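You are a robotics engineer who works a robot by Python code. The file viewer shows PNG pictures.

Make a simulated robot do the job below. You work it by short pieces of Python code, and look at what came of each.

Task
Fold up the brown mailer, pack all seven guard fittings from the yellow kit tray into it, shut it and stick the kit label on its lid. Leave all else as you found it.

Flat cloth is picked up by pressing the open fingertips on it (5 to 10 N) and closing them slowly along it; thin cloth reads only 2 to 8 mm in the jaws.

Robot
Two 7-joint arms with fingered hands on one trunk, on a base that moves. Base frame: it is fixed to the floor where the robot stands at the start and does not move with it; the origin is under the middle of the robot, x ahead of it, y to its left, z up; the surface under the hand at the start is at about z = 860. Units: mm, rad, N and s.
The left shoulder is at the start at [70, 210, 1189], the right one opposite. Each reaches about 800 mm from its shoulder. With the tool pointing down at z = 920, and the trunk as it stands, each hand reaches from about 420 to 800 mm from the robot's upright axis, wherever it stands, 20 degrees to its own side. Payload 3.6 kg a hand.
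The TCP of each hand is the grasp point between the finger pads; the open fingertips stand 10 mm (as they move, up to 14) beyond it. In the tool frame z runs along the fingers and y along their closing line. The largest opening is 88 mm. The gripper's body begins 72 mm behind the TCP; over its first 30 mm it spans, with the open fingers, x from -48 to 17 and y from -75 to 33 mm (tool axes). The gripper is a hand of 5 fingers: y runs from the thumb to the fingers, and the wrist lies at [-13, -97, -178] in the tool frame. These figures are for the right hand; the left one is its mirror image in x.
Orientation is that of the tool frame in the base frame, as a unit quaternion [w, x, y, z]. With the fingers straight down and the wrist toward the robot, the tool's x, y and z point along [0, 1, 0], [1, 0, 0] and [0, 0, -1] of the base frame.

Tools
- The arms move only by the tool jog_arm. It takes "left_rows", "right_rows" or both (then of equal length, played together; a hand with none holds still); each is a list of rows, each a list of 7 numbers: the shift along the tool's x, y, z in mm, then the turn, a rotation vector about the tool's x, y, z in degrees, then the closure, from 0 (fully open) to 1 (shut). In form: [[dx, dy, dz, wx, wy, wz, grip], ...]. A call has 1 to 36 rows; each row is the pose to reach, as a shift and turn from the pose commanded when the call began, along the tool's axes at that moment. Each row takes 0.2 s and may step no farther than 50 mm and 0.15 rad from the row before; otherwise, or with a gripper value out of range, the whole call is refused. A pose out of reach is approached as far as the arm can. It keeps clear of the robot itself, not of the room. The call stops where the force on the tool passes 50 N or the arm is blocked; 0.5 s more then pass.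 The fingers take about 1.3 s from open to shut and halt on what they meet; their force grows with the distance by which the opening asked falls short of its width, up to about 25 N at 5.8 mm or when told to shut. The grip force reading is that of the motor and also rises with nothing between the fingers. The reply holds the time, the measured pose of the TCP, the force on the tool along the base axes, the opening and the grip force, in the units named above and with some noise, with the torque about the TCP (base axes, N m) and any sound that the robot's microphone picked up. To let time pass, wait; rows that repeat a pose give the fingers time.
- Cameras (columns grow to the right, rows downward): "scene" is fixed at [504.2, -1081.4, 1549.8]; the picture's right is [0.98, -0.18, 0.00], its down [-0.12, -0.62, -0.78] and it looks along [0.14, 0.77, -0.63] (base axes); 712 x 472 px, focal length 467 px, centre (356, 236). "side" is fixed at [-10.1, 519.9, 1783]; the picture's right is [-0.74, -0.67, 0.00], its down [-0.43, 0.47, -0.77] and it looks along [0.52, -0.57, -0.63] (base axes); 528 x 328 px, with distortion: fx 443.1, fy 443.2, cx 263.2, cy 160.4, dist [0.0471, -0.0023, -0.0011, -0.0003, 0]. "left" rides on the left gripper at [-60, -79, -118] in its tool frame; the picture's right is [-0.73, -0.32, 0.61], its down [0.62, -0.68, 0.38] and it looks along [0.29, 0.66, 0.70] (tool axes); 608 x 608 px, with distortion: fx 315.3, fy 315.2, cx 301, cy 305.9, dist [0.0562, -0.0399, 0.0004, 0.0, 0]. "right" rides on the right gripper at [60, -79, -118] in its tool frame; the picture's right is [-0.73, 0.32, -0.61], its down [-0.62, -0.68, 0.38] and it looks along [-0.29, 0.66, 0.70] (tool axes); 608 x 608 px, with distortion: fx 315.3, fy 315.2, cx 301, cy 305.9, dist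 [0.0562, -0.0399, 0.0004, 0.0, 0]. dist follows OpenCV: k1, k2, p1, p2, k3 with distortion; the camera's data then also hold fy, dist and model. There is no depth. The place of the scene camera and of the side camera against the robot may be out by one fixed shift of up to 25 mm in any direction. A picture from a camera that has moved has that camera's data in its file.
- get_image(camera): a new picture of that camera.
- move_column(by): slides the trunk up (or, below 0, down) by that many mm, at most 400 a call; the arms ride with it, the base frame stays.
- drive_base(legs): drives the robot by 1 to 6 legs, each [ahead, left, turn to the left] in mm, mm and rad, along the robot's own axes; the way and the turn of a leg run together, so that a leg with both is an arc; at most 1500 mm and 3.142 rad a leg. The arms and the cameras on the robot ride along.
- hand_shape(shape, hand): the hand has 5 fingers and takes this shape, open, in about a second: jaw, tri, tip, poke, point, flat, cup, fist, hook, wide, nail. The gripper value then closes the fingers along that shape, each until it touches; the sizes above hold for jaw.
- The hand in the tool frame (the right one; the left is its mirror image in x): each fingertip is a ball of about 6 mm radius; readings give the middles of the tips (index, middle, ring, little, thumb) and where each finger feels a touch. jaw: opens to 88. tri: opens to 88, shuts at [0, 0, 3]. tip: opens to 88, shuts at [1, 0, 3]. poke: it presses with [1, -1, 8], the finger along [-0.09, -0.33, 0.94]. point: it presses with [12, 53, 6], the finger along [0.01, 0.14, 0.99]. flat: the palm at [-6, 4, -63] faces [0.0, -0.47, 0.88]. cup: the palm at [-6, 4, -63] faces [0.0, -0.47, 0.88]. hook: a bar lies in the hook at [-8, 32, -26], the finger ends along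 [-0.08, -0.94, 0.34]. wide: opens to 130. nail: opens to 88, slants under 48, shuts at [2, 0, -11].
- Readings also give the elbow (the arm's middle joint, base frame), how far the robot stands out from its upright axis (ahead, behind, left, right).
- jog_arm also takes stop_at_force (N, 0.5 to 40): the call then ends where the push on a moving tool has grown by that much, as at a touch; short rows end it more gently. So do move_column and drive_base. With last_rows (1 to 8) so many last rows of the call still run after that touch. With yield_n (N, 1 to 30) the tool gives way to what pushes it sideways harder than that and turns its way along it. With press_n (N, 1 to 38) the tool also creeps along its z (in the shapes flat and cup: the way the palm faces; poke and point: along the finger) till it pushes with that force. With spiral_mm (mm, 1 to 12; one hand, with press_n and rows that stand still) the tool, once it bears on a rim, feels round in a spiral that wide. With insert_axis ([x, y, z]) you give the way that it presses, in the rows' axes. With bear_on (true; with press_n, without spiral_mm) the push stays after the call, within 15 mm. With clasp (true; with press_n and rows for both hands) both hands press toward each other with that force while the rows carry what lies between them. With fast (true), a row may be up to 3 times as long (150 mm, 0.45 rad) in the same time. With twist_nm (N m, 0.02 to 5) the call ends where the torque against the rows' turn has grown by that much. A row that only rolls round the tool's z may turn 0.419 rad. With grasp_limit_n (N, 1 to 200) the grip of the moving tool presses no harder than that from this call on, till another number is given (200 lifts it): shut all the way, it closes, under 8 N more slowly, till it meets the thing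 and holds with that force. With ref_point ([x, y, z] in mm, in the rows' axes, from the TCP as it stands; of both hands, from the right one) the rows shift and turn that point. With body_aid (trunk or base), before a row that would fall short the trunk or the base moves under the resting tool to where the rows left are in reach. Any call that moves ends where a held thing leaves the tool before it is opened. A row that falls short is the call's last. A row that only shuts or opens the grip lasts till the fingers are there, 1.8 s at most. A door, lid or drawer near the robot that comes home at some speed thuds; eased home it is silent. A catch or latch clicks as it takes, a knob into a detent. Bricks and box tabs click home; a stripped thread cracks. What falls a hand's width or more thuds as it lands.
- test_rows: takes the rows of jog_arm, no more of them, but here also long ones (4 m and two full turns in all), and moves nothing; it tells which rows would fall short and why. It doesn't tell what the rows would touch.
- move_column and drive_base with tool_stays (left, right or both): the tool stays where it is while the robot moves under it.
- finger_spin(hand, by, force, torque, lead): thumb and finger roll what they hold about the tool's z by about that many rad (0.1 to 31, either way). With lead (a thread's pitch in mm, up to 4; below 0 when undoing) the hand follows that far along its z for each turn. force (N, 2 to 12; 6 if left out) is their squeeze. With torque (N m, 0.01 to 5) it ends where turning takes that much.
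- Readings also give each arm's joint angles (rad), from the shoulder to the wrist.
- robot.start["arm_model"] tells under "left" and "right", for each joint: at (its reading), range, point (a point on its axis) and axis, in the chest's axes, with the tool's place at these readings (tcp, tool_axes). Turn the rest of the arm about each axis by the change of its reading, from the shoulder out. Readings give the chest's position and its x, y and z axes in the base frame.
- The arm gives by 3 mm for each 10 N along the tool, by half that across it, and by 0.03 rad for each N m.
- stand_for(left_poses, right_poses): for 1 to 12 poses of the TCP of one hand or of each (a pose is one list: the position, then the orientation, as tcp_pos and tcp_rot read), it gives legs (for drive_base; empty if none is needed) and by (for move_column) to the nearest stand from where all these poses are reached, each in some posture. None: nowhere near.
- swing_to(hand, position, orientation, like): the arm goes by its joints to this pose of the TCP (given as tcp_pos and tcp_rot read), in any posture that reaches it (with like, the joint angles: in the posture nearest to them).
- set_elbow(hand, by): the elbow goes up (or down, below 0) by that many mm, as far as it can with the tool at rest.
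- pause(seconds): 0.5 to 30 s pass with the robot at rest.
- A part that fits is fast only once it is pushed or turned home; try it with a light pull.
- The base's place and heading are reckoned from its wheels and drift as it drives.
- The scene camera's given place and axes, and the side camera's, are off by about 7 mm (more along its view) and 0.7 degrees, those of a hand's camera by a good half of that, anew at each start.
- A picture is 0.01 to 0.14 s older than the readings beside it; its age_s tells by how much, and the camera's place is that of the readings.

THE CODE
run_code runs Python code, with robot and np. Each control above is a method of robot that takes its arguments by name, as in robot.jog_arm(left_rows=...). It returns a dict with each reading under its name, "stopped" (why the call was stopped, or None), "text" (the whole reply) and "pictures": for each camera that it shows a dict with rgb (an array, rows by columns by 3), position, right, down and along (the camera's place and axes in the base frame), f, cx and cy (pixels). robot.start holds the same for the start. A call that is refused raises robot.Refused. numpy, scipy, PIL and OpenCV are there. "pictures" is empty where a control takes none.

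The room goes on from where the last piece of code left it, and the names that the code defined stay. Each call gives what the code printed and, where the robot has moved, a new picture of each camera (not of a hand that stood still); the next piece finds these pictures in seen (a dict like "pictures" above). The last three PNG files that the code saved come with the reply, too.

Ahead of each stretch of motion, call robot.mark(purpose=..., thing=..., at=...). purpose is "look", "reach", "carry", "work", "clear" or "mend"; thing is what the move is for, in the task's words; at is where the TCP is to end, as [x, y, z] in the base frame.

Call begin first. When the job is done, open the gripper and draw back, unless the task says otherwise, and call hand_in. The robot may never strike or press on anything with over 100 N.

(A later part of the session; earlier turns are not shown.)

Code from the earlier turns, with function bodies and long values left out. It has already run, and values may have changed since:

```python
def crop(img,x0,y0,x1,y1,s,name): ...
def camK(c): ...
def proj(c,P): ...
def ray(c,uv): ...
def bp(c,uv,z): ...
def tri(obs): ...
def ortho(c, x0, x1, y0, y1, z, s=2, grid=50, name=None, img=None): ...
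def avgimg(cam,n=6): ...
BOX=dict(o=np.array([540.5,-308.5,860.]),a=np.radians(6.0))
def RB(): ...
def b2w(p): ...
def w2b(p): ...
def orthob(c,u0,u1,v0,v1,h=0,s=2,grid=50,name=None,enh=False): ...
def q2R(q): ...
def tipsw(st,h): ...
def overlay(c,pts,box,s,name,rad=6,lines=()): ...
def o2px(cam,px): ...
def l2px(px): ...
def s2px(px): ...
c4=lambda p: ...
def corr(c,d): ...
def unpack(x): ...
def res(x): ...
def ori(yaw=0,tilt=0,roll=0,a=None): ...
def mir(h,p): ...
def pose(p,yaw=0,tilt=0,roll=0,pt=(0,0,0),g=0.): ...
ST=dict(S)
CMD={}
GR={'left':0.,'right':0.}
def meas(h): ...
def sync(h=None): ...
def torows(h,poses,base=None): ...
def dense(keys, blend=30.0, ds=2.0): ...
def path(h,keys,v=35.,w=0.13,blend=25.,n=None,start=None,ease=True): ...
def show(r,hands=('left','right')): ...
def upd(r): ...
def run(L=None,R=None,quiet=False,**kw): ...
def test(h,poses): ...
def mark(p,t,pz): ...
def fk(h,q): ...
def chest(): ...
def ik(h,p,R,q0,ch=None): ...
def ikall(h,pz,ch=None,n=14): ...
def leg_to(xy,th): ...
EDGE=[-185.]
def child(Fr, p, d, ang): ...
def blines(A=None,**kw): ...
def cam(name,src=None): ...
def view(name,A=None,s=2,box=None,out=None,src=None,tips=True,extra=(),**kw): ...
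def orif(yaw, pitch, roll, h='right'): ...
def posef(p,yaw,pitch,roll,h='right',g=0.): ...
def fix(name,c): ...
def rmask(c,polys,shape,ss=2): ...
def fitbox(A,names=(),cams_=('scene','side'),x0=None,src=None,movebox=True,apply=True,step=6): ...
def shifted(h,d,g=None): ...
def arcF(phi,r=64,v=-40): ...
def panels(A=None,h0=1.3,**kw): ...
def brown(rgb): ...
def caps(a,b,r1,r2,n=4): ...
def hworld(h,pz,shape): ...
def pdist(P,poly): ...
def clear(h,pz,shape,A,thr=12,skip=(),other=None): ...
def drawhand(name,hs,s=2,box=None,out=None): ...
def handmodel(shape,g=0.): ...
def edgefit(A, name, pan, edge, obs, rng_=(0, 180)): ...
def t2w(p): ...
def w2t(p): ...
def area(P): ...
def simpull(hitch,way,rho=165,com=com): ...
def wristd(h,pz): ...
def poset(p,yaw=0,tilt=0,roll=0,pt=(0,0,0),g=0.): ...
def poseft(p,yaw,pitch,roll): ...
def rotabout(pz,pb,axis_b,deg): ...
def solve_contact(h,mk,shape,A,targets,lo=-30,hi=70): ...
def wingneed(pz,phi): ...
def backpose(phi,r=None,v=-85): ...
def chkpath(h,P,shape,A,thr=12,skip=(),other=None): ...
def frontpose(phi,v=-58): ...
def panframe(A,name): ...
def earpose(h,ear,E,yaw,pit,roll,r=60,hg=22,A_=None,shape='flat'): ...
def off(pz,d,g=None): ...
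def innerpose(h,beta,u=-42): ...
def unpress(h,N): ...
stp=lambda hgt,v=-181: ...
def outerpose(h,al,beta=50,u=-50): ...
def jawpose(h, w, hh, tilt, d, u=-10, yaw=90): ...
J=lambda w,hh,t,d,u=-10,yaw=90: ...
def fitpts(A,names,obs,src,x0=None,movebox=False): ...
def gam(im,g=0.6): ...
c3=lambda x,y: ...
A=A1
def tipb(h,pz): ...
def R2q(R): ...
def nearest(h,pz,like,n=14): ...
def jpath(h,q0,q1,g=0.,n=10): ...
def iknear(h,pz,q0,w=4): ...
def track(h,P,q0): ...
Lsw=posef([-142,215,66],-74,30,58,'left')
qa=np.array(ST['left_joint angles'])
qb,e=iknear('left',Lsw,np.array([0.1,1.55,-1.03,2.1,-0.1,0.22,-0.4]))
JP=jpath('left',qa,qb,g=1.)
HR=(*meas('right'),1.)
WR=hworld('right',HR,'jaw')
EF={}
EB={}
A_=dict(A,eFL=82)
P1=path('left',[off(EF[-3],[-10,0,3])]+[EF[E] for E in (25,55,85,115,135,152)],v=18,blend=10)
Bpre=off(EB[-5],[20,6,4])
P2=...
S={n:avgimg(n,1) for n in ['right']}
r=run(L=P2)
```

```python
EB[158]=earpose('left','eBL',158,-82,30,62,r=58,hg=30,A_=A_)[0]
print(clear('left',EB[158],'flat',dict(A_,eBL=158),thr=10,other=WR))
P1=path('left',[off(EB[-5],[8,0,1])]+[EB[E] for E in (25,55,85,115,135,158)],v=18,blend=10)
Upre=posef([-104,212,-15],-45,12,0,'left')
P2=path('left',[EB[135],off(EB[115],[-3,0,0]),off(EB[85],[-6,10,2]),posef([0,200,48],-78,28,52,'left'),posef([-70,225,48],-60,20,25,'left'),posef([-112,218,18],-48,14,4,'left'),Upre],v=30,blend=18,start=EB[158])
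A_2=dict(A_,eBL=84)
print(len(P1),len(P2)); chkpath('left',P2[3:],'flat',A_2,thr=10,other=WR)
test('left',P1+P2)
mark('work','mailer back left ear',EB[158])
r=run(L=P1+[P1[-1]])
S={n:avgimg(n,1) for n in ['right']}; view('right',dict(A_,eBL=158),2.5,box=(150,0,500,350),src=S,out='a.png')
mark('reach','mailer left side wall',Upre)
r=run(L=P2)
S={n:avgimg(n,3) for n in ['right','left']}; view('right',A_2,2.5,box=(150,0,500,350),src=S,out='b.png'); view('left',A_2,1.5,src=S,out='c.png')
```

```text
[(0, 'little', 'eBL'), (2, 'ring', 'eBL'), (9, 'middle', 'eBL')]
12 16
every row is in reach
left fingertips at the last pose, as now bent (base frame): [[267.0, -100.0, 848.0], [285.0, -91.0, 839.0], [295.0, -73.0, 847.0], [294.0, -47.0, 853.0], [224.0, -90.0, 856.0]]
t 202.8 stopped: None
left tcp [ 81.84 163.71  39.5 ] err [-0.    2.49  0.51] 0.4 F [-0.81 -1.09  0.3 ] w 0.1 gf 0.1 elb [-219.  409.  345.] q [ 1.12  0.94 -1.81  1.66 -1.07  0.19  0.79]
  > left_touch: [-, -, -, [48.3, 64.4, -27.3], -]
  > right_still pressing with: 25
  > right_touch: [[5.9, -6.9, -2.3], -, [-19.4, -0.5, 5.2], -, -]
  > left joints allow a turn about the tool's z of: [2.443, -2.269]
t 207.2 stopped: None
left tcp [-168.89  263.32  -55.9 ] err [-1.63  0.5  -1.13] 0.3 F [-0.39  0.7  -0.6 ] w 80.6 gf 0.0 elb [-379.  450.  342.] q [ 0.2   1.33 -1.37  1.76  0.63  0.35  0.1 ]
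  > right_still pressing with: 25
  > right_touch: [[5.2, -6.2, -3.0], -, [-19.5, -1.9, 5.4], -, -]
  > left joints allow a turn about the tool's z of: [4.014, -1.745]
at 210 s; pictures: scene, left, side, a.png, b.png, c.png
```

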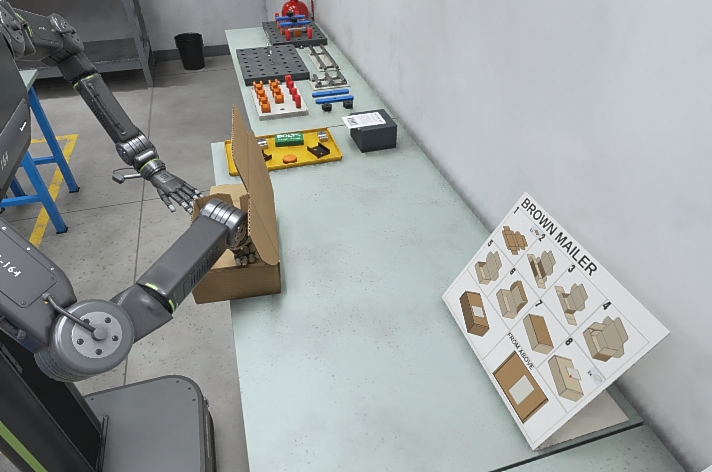

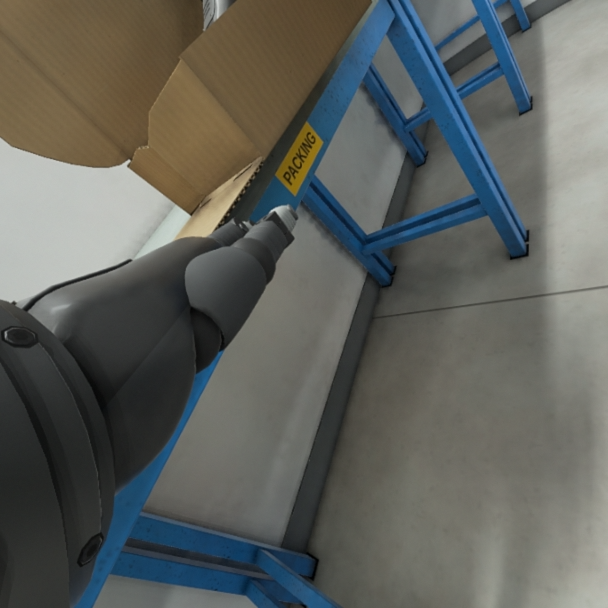

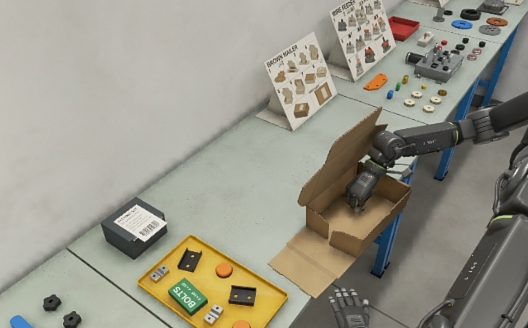

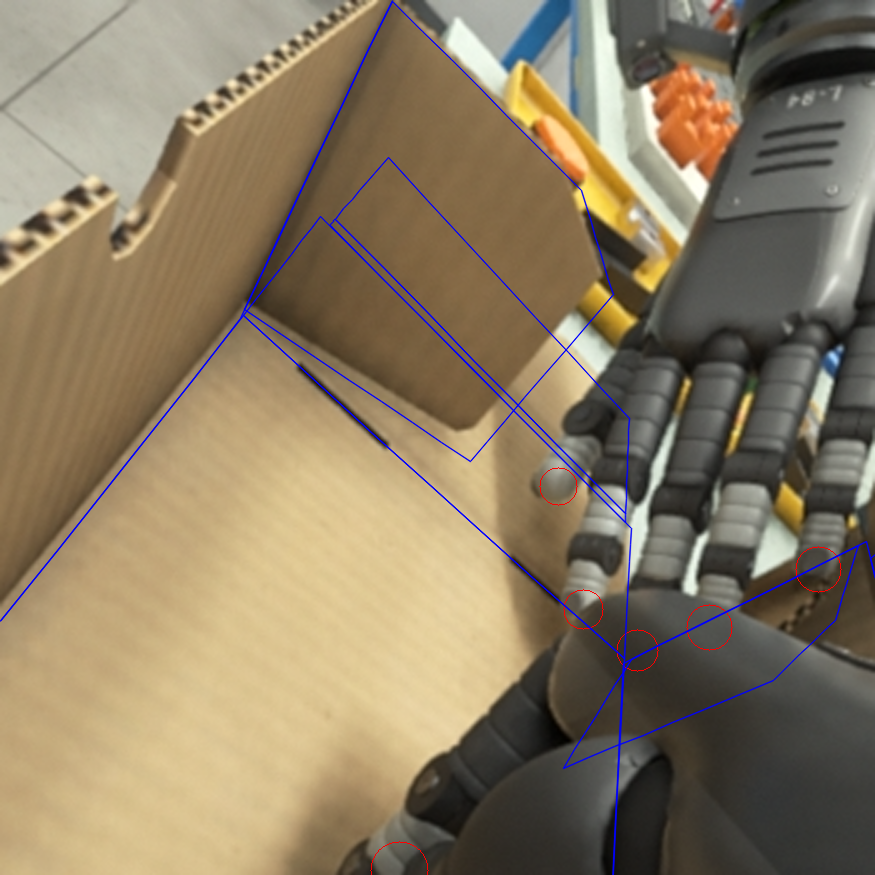

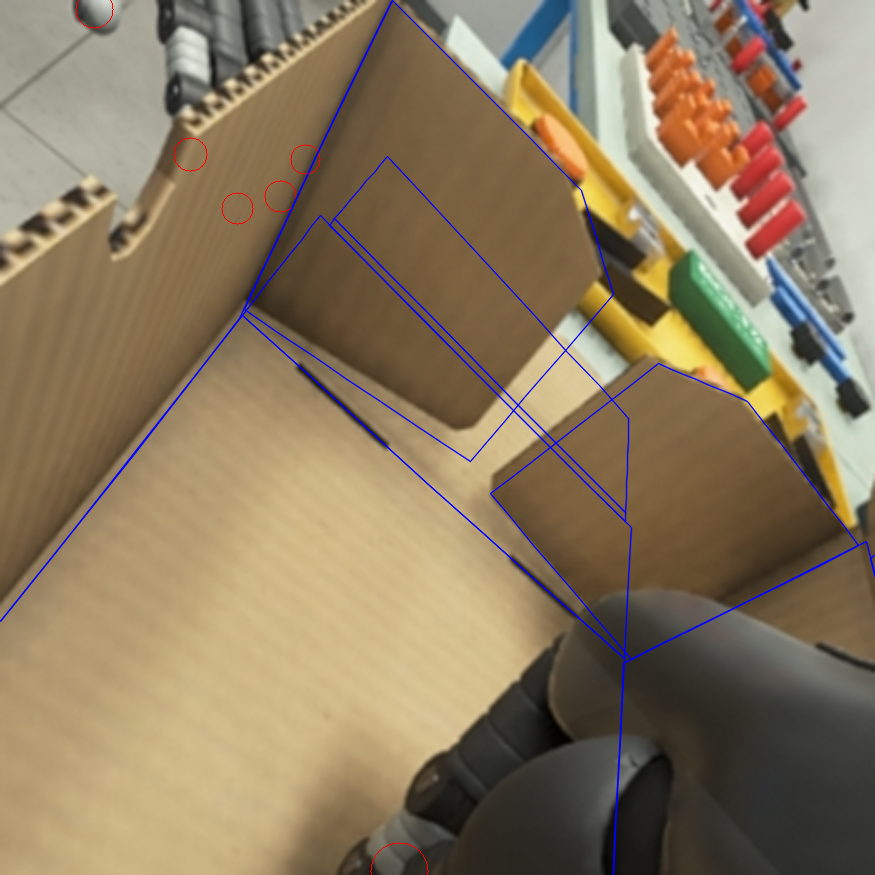

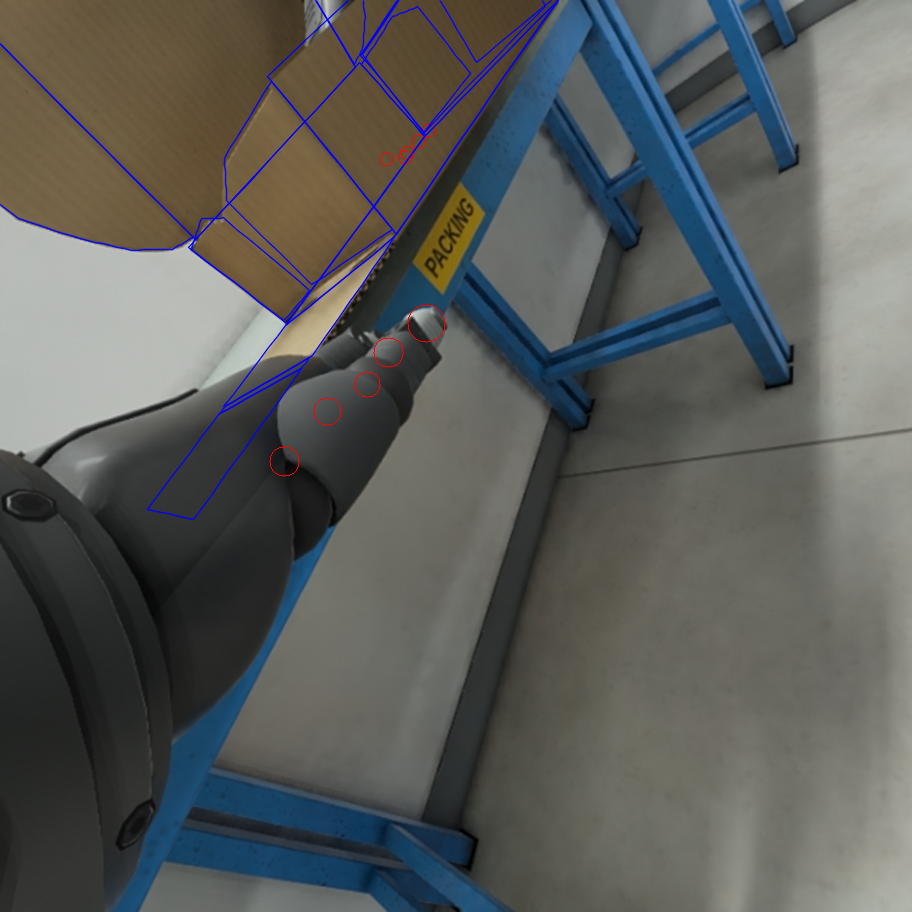

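```python
A.update(eFL=80,eBL=83)
def lidpt(ang,t,v,AA=None,offs=0.):
    PN=panels({**(AA or A),'lid':ang}); o,R=panels.FR['lid']; return o+R@[t,0,offs]+[0,v,0]
print(lidpt(18,125,80,offs=7.5),lidpt(-33,125,80,offs=7.5))
Ks=[posef(lidpt(a,125,80,offs=7.5),-32,p,0,'left') for a,p in ((24,10),(0,12),(-18,15),(-34,18))]
for k,a in zip(Ks,(18,0,-18,-34)): print(clear('left',k,'flat',dict(A,lid=a),thr=8,other=WR)[:4])
P1=path('left',[posef([-122,212,40],-42,12,0,'left'),posef([-75,165,160],-36,10,0,'left'),Ks[0]],v=40,blend=25,ease=False)
P1+=path('left',Ks[1:],v=20,blend=10,start=Ks[0],ease=False)
U0=posef([-100,208,-21],-36,12,0,'left')
P2=path('left',[posef([30,100,200],-32,12,0,'left'),posef([-85,172,150],-36,12,0,'left'),posef([-116,212,35],-36,12,0,'left'),U0],v=40,blend=25,start=Ks[-1])
chkpath('left',P1[:8],'flat',A,thr=10,other=WR); chkpath('left',P2[2:],'flat',dict(A,lid=-3),thr=10,other=WR)
print(len(P1),len(P2)); test('left',P1+P2)
```

```text
[ 50.02  80.   199.58] [156.77  80.   184.44]
[]
[(-3, 'ring', 'lid'), (0, 'middle', 'lid'), (4, 'little', 'wL'), (7, 'little', 'lid')]
[(-2, 'ring', 'lid'), (0, 'middle', 'lid'), (6, 'little', 'wL')]
[(-1, 'ring', 'lid'), (0, 'middle', 'lid')]
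15 13
every row is in reach
left fingertips at the last pose, as now bent (base frame): [[272.0, -106.0, 842.0], [290.0, -96.0, 836.0], [295.0, -77.0, 841.0], [289.0, -49.0, 845.0], [228.0, -104.0, 850.0]]
at 212 s; pictures: scene, side
```

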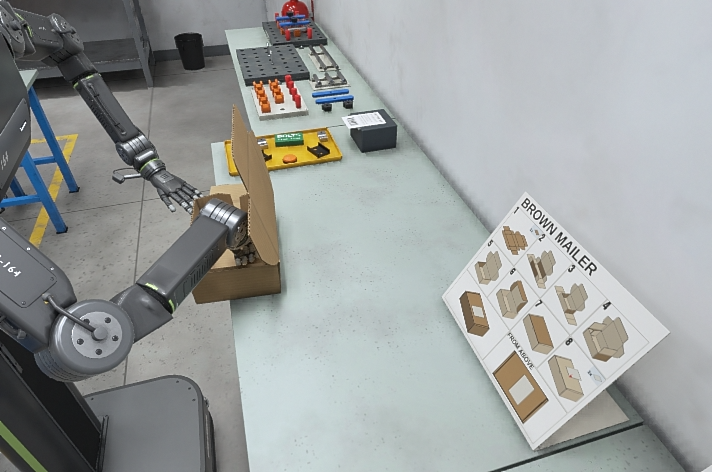

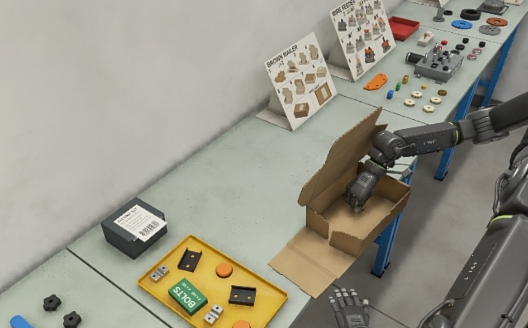

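```python
Ks=[posef(lidpt(a,125,70,offs=8.5),-30,p,0,'left') for a,p in ((24,10),(0,12),(-18,15),(-36,18))]
P1=path('left',[posef([-122,212,40],-42,12,0,'left'),posef([-75,160,160],-36,10,0,'left'),Ks[0]],v=40,blend=25,ease=False)
P1+=path('left',Ks[1:],v=20,blend=10,start=Ks[0],ease=False)
P2=path('left',[posef([30,95,200],-32,12,0,'left'),posef([-85,172,150],-36,12,0,'left'),posef([-116,212,35],-36,12,0,'left'),U0],v=40,blend=25,start=Ks[-1])
mark('work','mailer lid',Ks[-1]); r=run(L=P1)
mark('reach','mailer left side wall',U0); r=run(L=P2)
A1=fitbox(A,['lid','front','back'],movebox=True,apply=False,step=5)
view('scene',A1,4,box=(150,90,350,330),out='b.png'); view('left',A1,1.5,out='c.png')
```

```text
t 218.7 stopped: None
left tcp [ 83.51 103.49 148.6 ] err [-0.39 -1.08 -1.59] 0.2 F [-1.8  -0.18  0.2 ] w 0.1 gf 0.1 elb [-267.  240.  164.] q [ 0.3   0.26 -0.26  1.97 -2.58  1.37  2.95]
  > left_touch: [-, [10.0, 89.3, -10.3], [30.2, 88.2, -19.5], -, -]
  > right_still pressing with: 25
  > right_touch: [[6.5, -6.1, 0.1], -, [-19.8, -0.2, 5.5], -, -]
  > left joints allow a turn about the tool's z of: [6.283, 0.0]
t 222.1 stopped: None
left tcp [-171.14  246.04  -60.  ] err [-0.72 -2.26  0.77] 0.3 F [0.2 0.5 0.2] w 0.1 gf 0.1 elb [-536.  274.  204.] q [-0.67  0.42  0.22  1.84 -1.66  0.78  1.74]
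  > right_still pressing with: 25
  > right_touch: [[6.0, -6.7, 1.0], -, [-19.4, -0.9, 4.8], -, -]
  > left joints allow a turn about the tool's z of: [4.189, -0.873]
fit [ -0.12   2.15   0.09  16.14 105.94  86.61] box in table frame [-150.76   12.14    0.  ] -6.0 edge -30.8
at 222 s; pictures: scene, left, side, b.png, c.png
```

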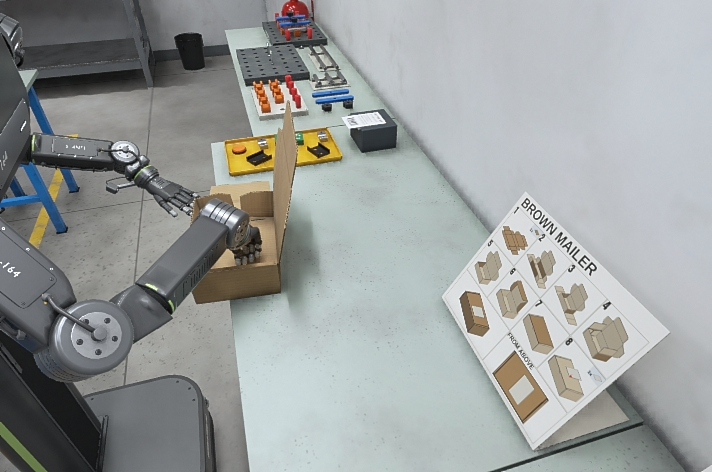

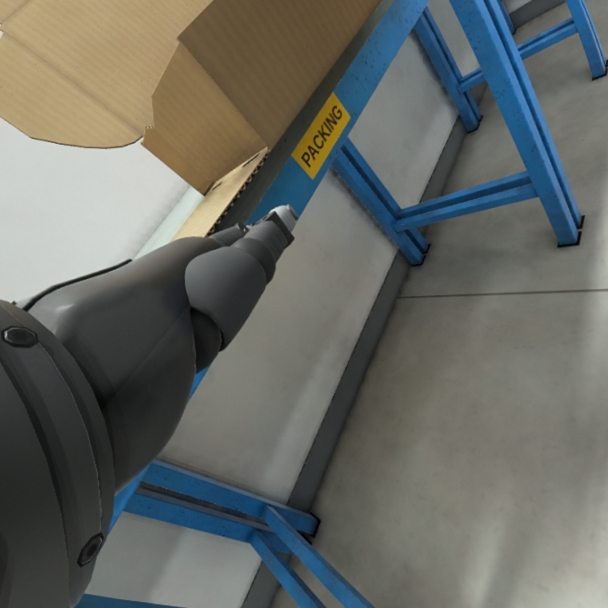

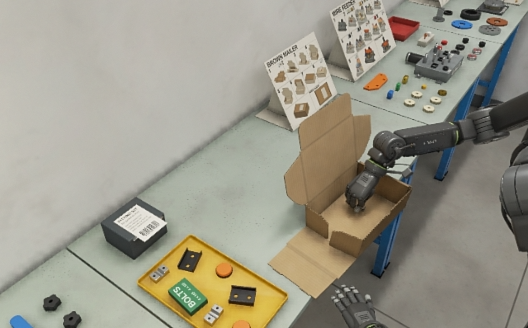

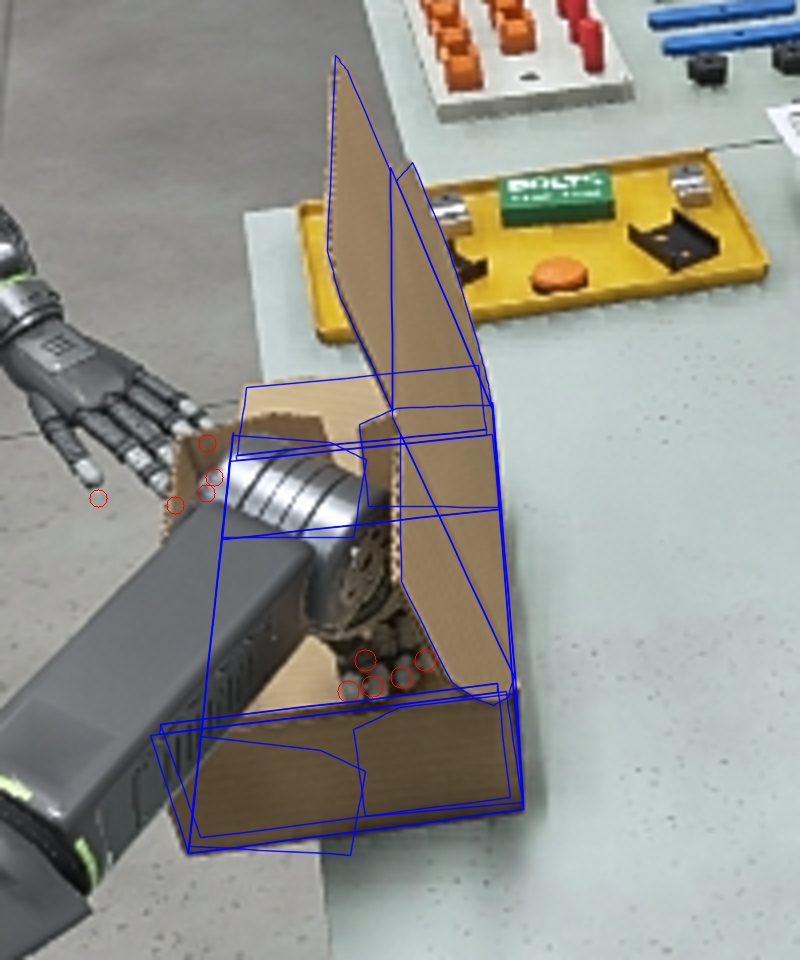

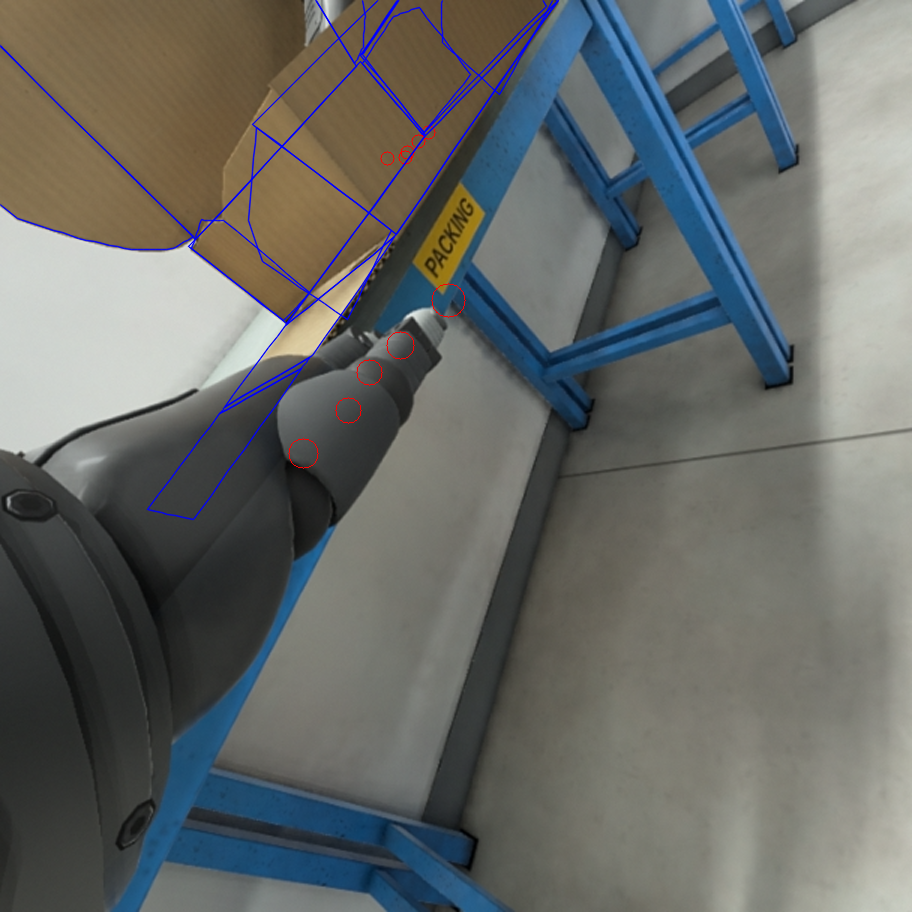

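```python
A1=fitbox(dict(A,lid=-5),['lid'],movebox=False,step=5); A['lid']=A1['lid']
view('scene',A,4,box=(150,90,350,330),out='b.png')
Uk=[posef([-72,196,-21],-36,12,0,'left'),posef([-72,196,14],-36,12,0,'left'),posef([-56,204,42],-48,10,0,'left'),posef([-26,206,92],-68,6,0,'left'),posef([-10,174,138],-82,2,0,'left'),posef([-6,135,155],-88,0,0,'left')]
def alpha_for(h,pz,shape,A,s_='L'):
    W=hworld(h,pz,shape)
    for al in np.arange(110,-1,-1.):
        PN=panels({**A,'o'+s_:al}); d=min((float((pdist(P,PN[t+s_])-r-1.1).min()),k,t) for k,(P,r) in W.items() for t in 'osi')
        if d[0]<0.6: return al,d[1:]
    return None
P=path('left',Uk[:2],v=14,blend=6,ease=False)+path('left',Uk[2:],v=20,blend=14,start=Uk[1],ease=False)
for pz in P:
    a=alpha_for('left',pz,'flat',A)
    print(tipb('left',pz).round(),a,clear('left',pz,'flat',{**A,'oL':a[0] if a else 0},thr=8,skip=('oL','sL','iL'))[:3])
test('left',P)
```

```text
fit [-9.56] box in table frame [-150.76   12.14    0.  ] -6.0 edge -30.8
[-88. 203. -21.] None []
[-77. 198. -21.] None []
[-72. 196. -11.] (np.float64(2.0), ('little', 'i')) [(6, 'ring', 'table'), (8, 'little', 'table')]
[-72. 196.   1.] (np.float64(9.0), ('middle', 'o')) [(7, 'ring', 'table')]
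[-72. 196.  14.] (np.float64(20.0), ('index', 'o')) []
[-64. 199.  27.] (np.float64(31.0), ('index', 'o')) []
[-57. 203.  40.] (np.float64(37.0), ('index', 'o')) []
[-49. 204.  54.] (np.float64(43.0), ('index', 'i')) []
[-40. 204.  67.] (np.float64(48.0), ('index', 'i')) []
[-32. 205.  81.] (np.float64(51.0), ('index', 'i')) []
[-25. 202.  96.] (np.float64(56.0), ('index', 'i')) []
[-19. 192. 111.] (np.float64(63.0), ('middle', 'i')) []
[-14. 182. 126.] (np.float64(70.0), ('middle', 'i')) []
[-10. 169. 139.] (np.float64(76.0), ('middle', 'i')) []
[ -8. 152. 147.] (np.float64(83.0), ('middle', 'i')) []
[ -6. 135. 155.] (np.float64(90.0), ('middle', 'i')) []
every row is in reach
left fingertips at the last pose, as now bent (base frame): [[366.0, -161.0, 1015.0], [386.0, -169.0, 1015.0], [403.0, -160.0, 1012.0], [421.0, -138.0, 1015.0], [341.0, -123.0, 1016.0]]
at 225 s; pictures: scene, side, b.png
```

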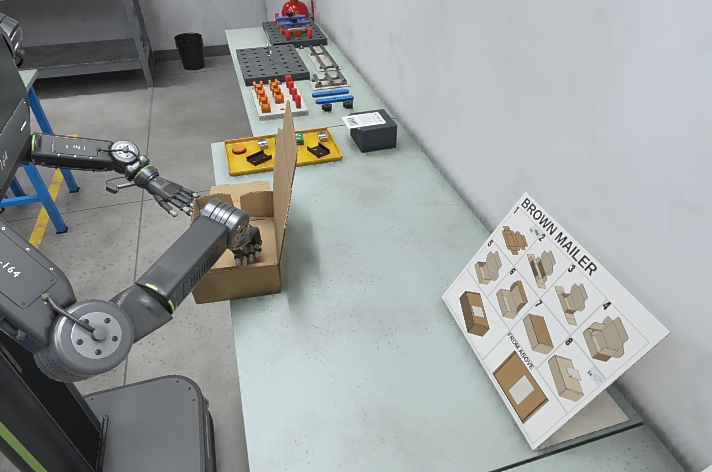

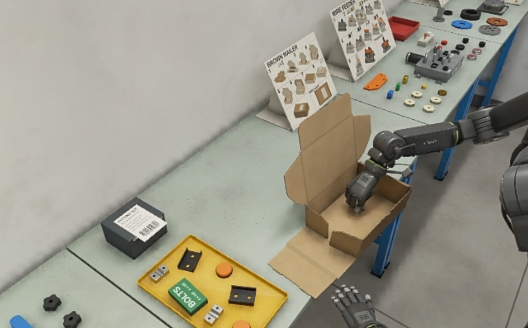

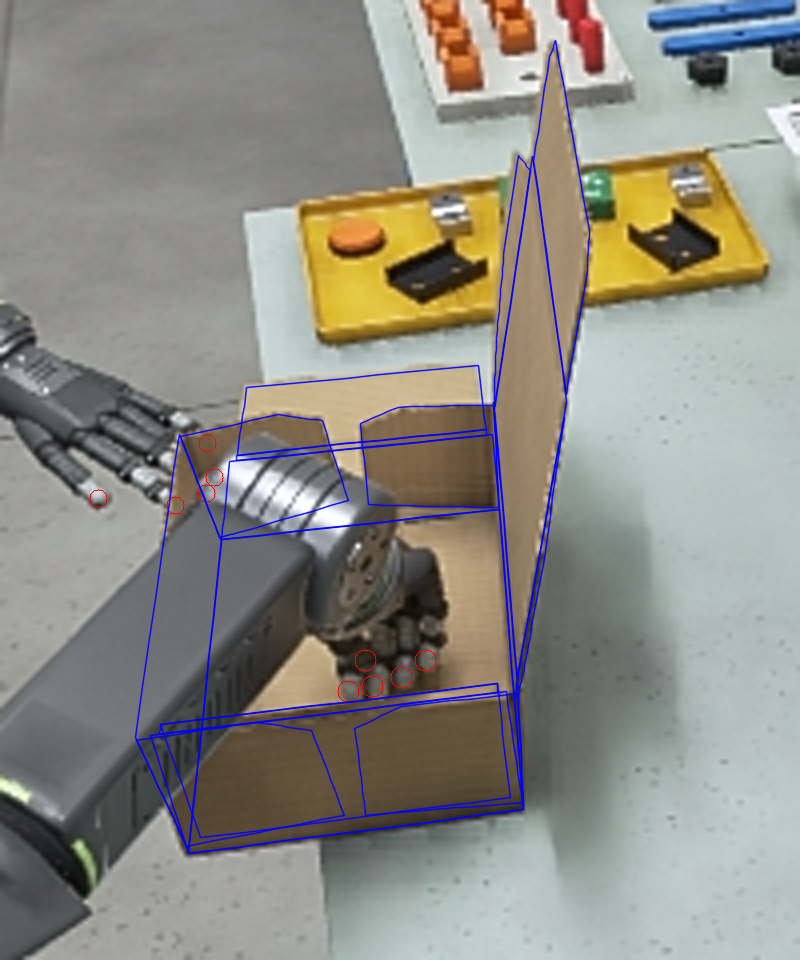

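```python
Uk=[posef([-72,196,-21],-36,12,0,'left'),posef([-71,198,14],-42,12,0,'left'),posef([-56,205,42],-57,10,0,'left'),posef([-26,206,92],-72,6,0,'left'),posef([-10,174,138],-83,2,0,'left'),posef([-6,133,155],-88,0,0,'left')]
P=path('left',Uk[:2],v=14,blend=6,ease=False)+path('left',Uk[2:],v=17,blend=14,start=Uk[1],ease=False)
mark('work','mailer left side wall',Uk[-1]); r=run(L=P); show(r,['right'])
S={n:avgimg(n,2) for n in ['right','scene']}
AA=dict(A,oL=90,eFL=90,eBL=90)
view('right',AA,2.5,box=(150,0,500,350),src=S,out='a.png'); view('scene',AA,4,box=(150,90,350,330),src=S,out='b.png')
```

```text
t 230.4 stopped: None
left tcp [-15.2  204.86  97.2 ] err [ 2.06  1.58 -2.12] 0.3 F [-0.59  1.71  0.2 ] w 0.1 gf 0.1 elb [-291.  405.  273.] q [ 0.46  0.94 -0.69  1.48 -0.96  1.29  1.51]
  > left_touch: [-, [4.8, 94.9, -14.6], -, -, -]
  > right_still pressing with: 25
  > right_touch: [[5.5, -7.3, 0.4], -, [-19.3, -1.4, 4.8], -, -]
  > left joints allow a turn about the tool's z of: [5.934, -1.047]
t 230.4 stopped: None
right tcp [  1.1  -22.79   8.7 ] err [ 1.29 -1.61  0.2 ] 0.4 F [-0.91 -0.69 24.5 ] w 0.0 gf 24.5 elb [-165. -361.  200.] q [ 0.52  0.49 -1.01  1.7  -2.17  1.    2.67]
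  > left_touch: [-, [4.8, 94.9, -14.6], -, -, -]
  > right_still pressing with: 25
  > right_touch: [[5.5, -7.3, 0.4], -, [-19.3, -1.4, 4.8], -, -]
  > left joints allow a turn about the tool's z of: [5.934, -1.047]
at 232 s; pictures: scene, left, side, a.png, b.png
```

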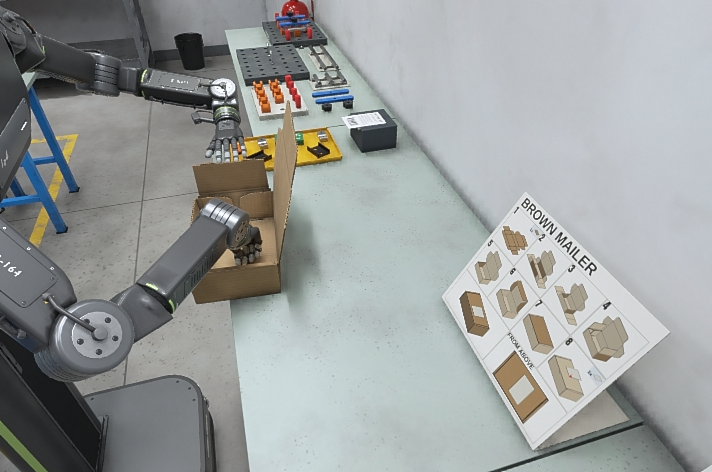

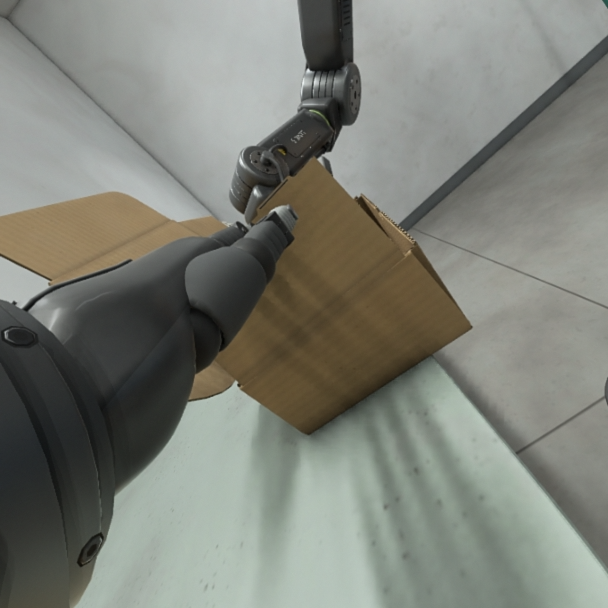

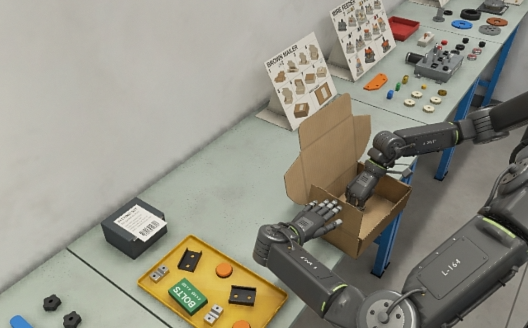

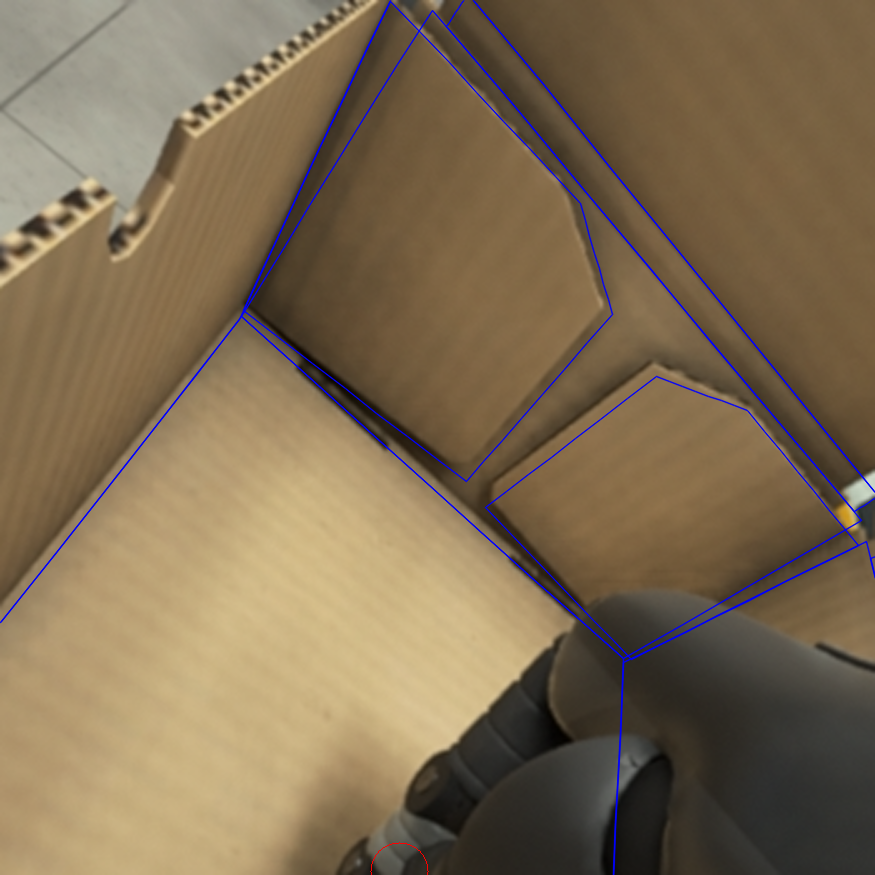

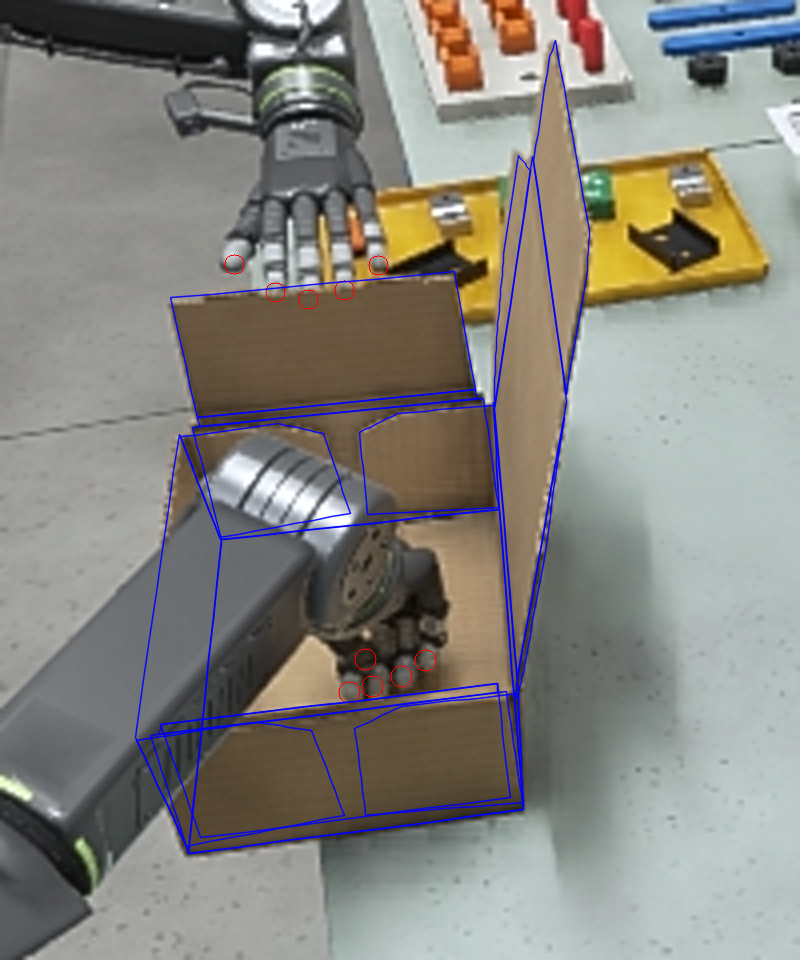

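```python
mark('work','mailer left inner wall',jawpose('left',60,88,34,100,-6))
r=robot.hand_shape(shape='jaw',hand='left'); upd(r); GR['left']=0.; show(r,['left'])
print(w2b(tipsw(ST,'left')))
JL=lambda w,hh,t,d,u=-6,yaw=90: jawpose('left',w,hh,t,d,u,yaw)
sync('left')
Kk=[JL(-20,146,34,100,-12),JL(2,150,38,100,-10),JL(30,142,38,100,-8),JL(52,120,37,100),JL(60,88,35,100)]
P=path('left',Kk,v=13,blend=10,ease=False); test('left',P)
for k,(a,b) in zip(Kk,((84,0),(91,8),(92,32),(91,60),(88,92))): print(clear('left',k,'jaw',dict(A,oL=a,sL=b/2,iL=b/2,eFL=90,eBL=90),thr=8,other=WR)[:5])
```

```text
t 233.9 stopped: None
left tcp [-15.5  204.97  96.9 ] err [ 1.76  1.69 -2.42] 0.2 F [-0.59  1.61 -0.3 ] w 82.3 gf 0.1 elb [-291.  405.  273.] q [ 0.46  0.94 -0.69  1.48 -0.96  1.29  1.51]
  > left_touch: [-, [8.2, 61.2, 4.8], -, -, -]
  > right_still pressing with: 25
  > right_touch: [[4.4, -7.4, -0.1], -, [-20.2, -0.4, 4.8], -, -]
[[-19.05 159.6  120.27]
 [ -4.62 156.12 120.49]
 [  8.74 160.11 121.8 ]
 [ 23.29 169.78 137.46]
 [-25.08 242.37  73.89]]
every row is in reach
left fingertips at the last pose, as now bent (base frame): [[379.0, -236.0, 950.0], [393.0, -235.0, 948.0], [407.0, -235.0, 953.0], [421.0, -225.0, 966.0], [381.0, -156.0, 894.0]]
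[(-3, 'middle', 'iL'), (-2, 'index', 'iL'), (-1, 'ring', 'iL'), (8, 'little', 'iL')]
[(2, 'middle', 'iL'), (3, 'index', 'iL'), (4, 'ring', 'iL')]
[(2, 'index', 'iL'), (2, 'middle', 'iL'), (4, 'ring', 'iL')]
[(-2, 'index', 'iL'), (-2, 'middle', 'iL'), (1, 'ring', 'iL')]
[(-6, 'index', 'iL'), (-6, 'middle', 'iL'), (-4, 'ring', 'iL')]
at 234 s; pictures: scene, left, side
```

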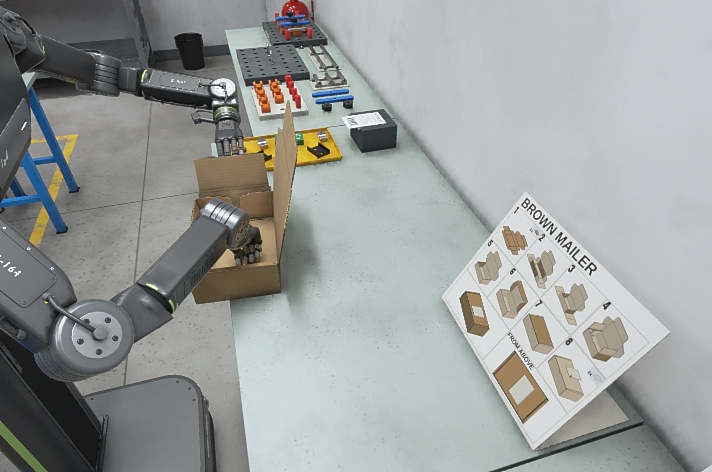

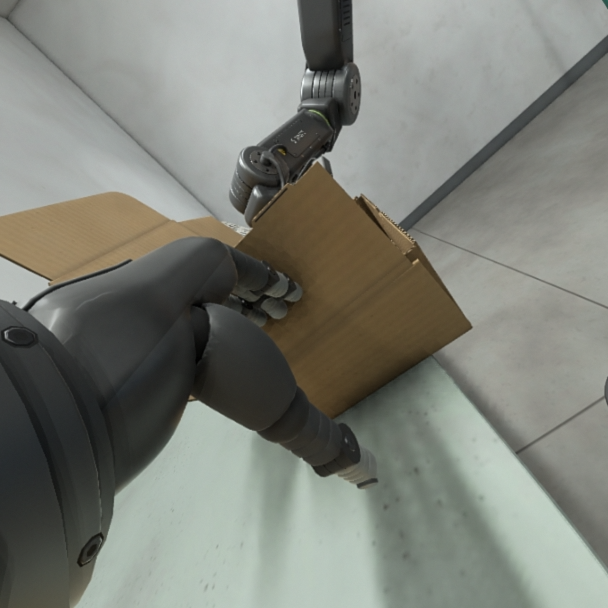

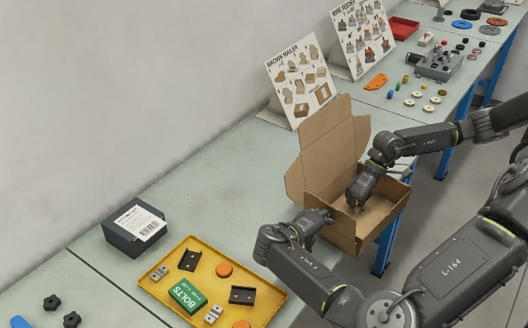

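```python
Kk=[JL(-20,145,34,100,-12),JL(2,149,38,100,-10),JL(30,141,38,100,-8),JL(51,120,37,100),JL(57,97,36,100)]
r=run(L=path('left',Kk,v=13,blend=10,ease=False))
print(w2b(tipsw(ST,'left')))
S={n:avgimg(n,2) for n in ['right','scene']}
AA=dict(A,oL=90,eFL=90,eBL=90,sL=42,iL=42)
S['right']['rgb']=gam(S['right']['rgb'])
view('right',AA,2.5,box=(150,0,500,350),src=S,out='a.png'); view('scene',AA,4,box=(150,90,350,330),src=S,out='b.png')
```

```text
t 239.1 stopped: None
left tcp [ -6.92 111.09  72.3 ] err [-0.92 -1.83  2.26] 0.2 F [0.2 0.5 2.2] w 88.0 gf 0.1 elb [-264.  371.  247.] q [ 0.52  0.78 -0.88  1.43 -0.88  1.16  1.43]
  > left_touch: [[-4.6, 48.1, 6.2], [9.6, 50.2, 6.9], -, -, -]
  > right_still pressing with: 25
  > right_touch: [[4.9, -6.7, 0.0], -, [-19.9, -1.5, 4.8], -, -]
  > left joints allow a turn about the tool's z of: [6.283, -1.047]
[[-12.36  69.15 100.3 ]
 [  2.64  67.19 100.74]
 [ 15.65  70.97 100.72]
 [ 28.74  81.67 114.83]
 [ -6.09 151.66  41.21]]
at 241 s; pictures: scene, left, side, a.png, b.png
```

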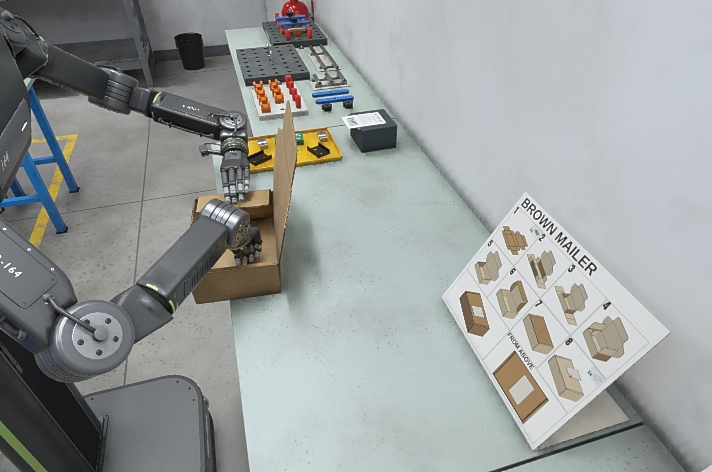

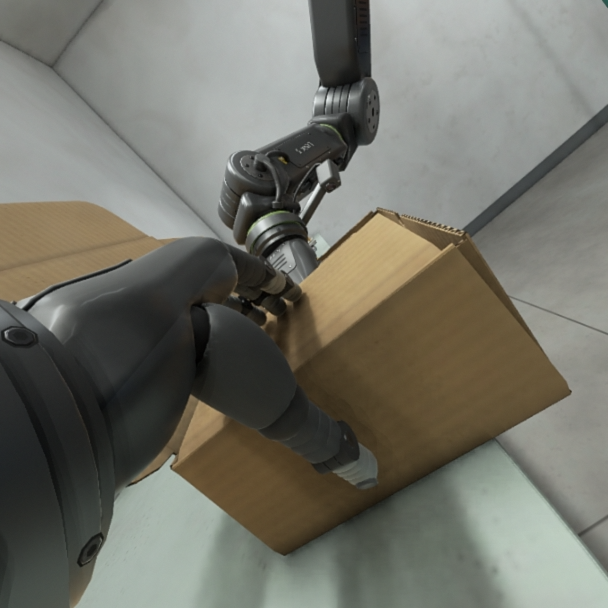

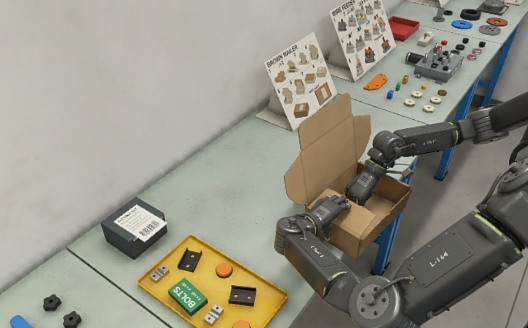

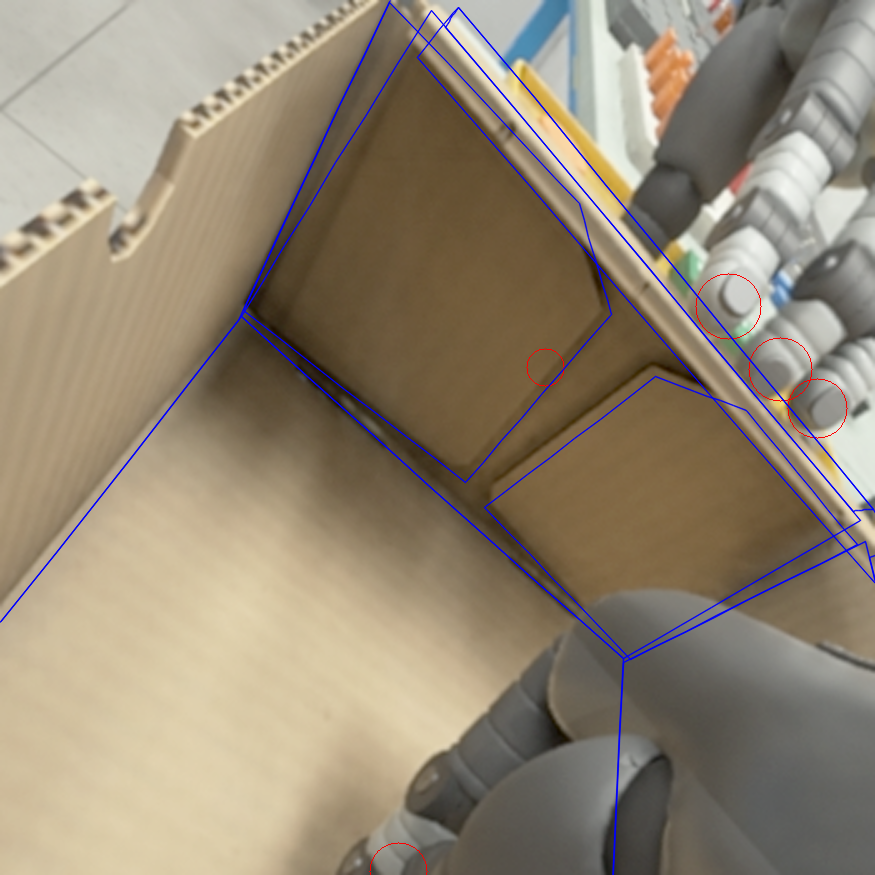

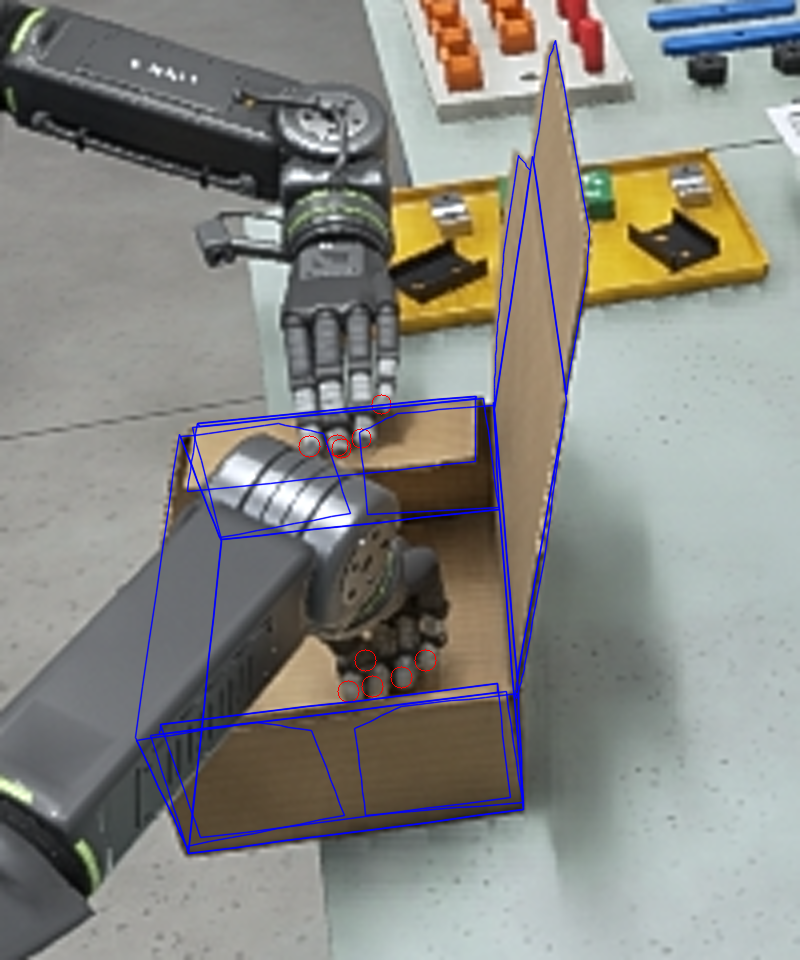

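```python
Kk=[JL(57,70,28,88),JL(48,48,13,60),JL(36,27,-3,46)]
mark('work','mailer left inner wall',Kk[-1])
r=run(L=path('left',Kk,v=9,w=0.08,blend=8,ease=False),grasp_limit_n=200)
print(w2b(tipsw(ST,'left')),ST['left_fingertips'])
S={n:avgimg(n,1) for n in ['right']}
crop(gam(S['right']['rgb']),150,0,500,350,2.5,'a.png')
```

```text
t 244.3 stopped: None
left tcp [ -6.82 111.99  32.7 ] err [-0.82 -2.52  1.5 ] 0.2 F [ 0.48 -1.8   1.3 ] w 53.7 gf 4.8 elb [-220.  375.  278.] q [ 0.8   0.78 -1.24  1.68 -1.62  1.03  2.14]
  > left_touch: [[-4.4, 27.8, 6.3], -, -, -, -]
  > right_still pressing with: 25
  > right_touch: [[6.2, -6.4, 0.3], -, [-20.0, -0.9, 4.9], -, -]
  > left joints allow a turn about the tool's z of: [4.712, -0.524]
[[-11.09  81.94  28.85]
 [  2.21  76.11  27.59]
 [ 16.12  81.96  31.05]
 [ 29.25  80.09  40.32]
 [ -8.46 141.56  31.94]] [[-4.3, 30.2, 2.3], [9.0, 36.1, 3.2], [22.9, 30.1, 0.0], [36.0, 31.5, -9.4], [-1.6, -29.5, 2.3]]
at 245 s; pictures: scene, left, side, a.png
```

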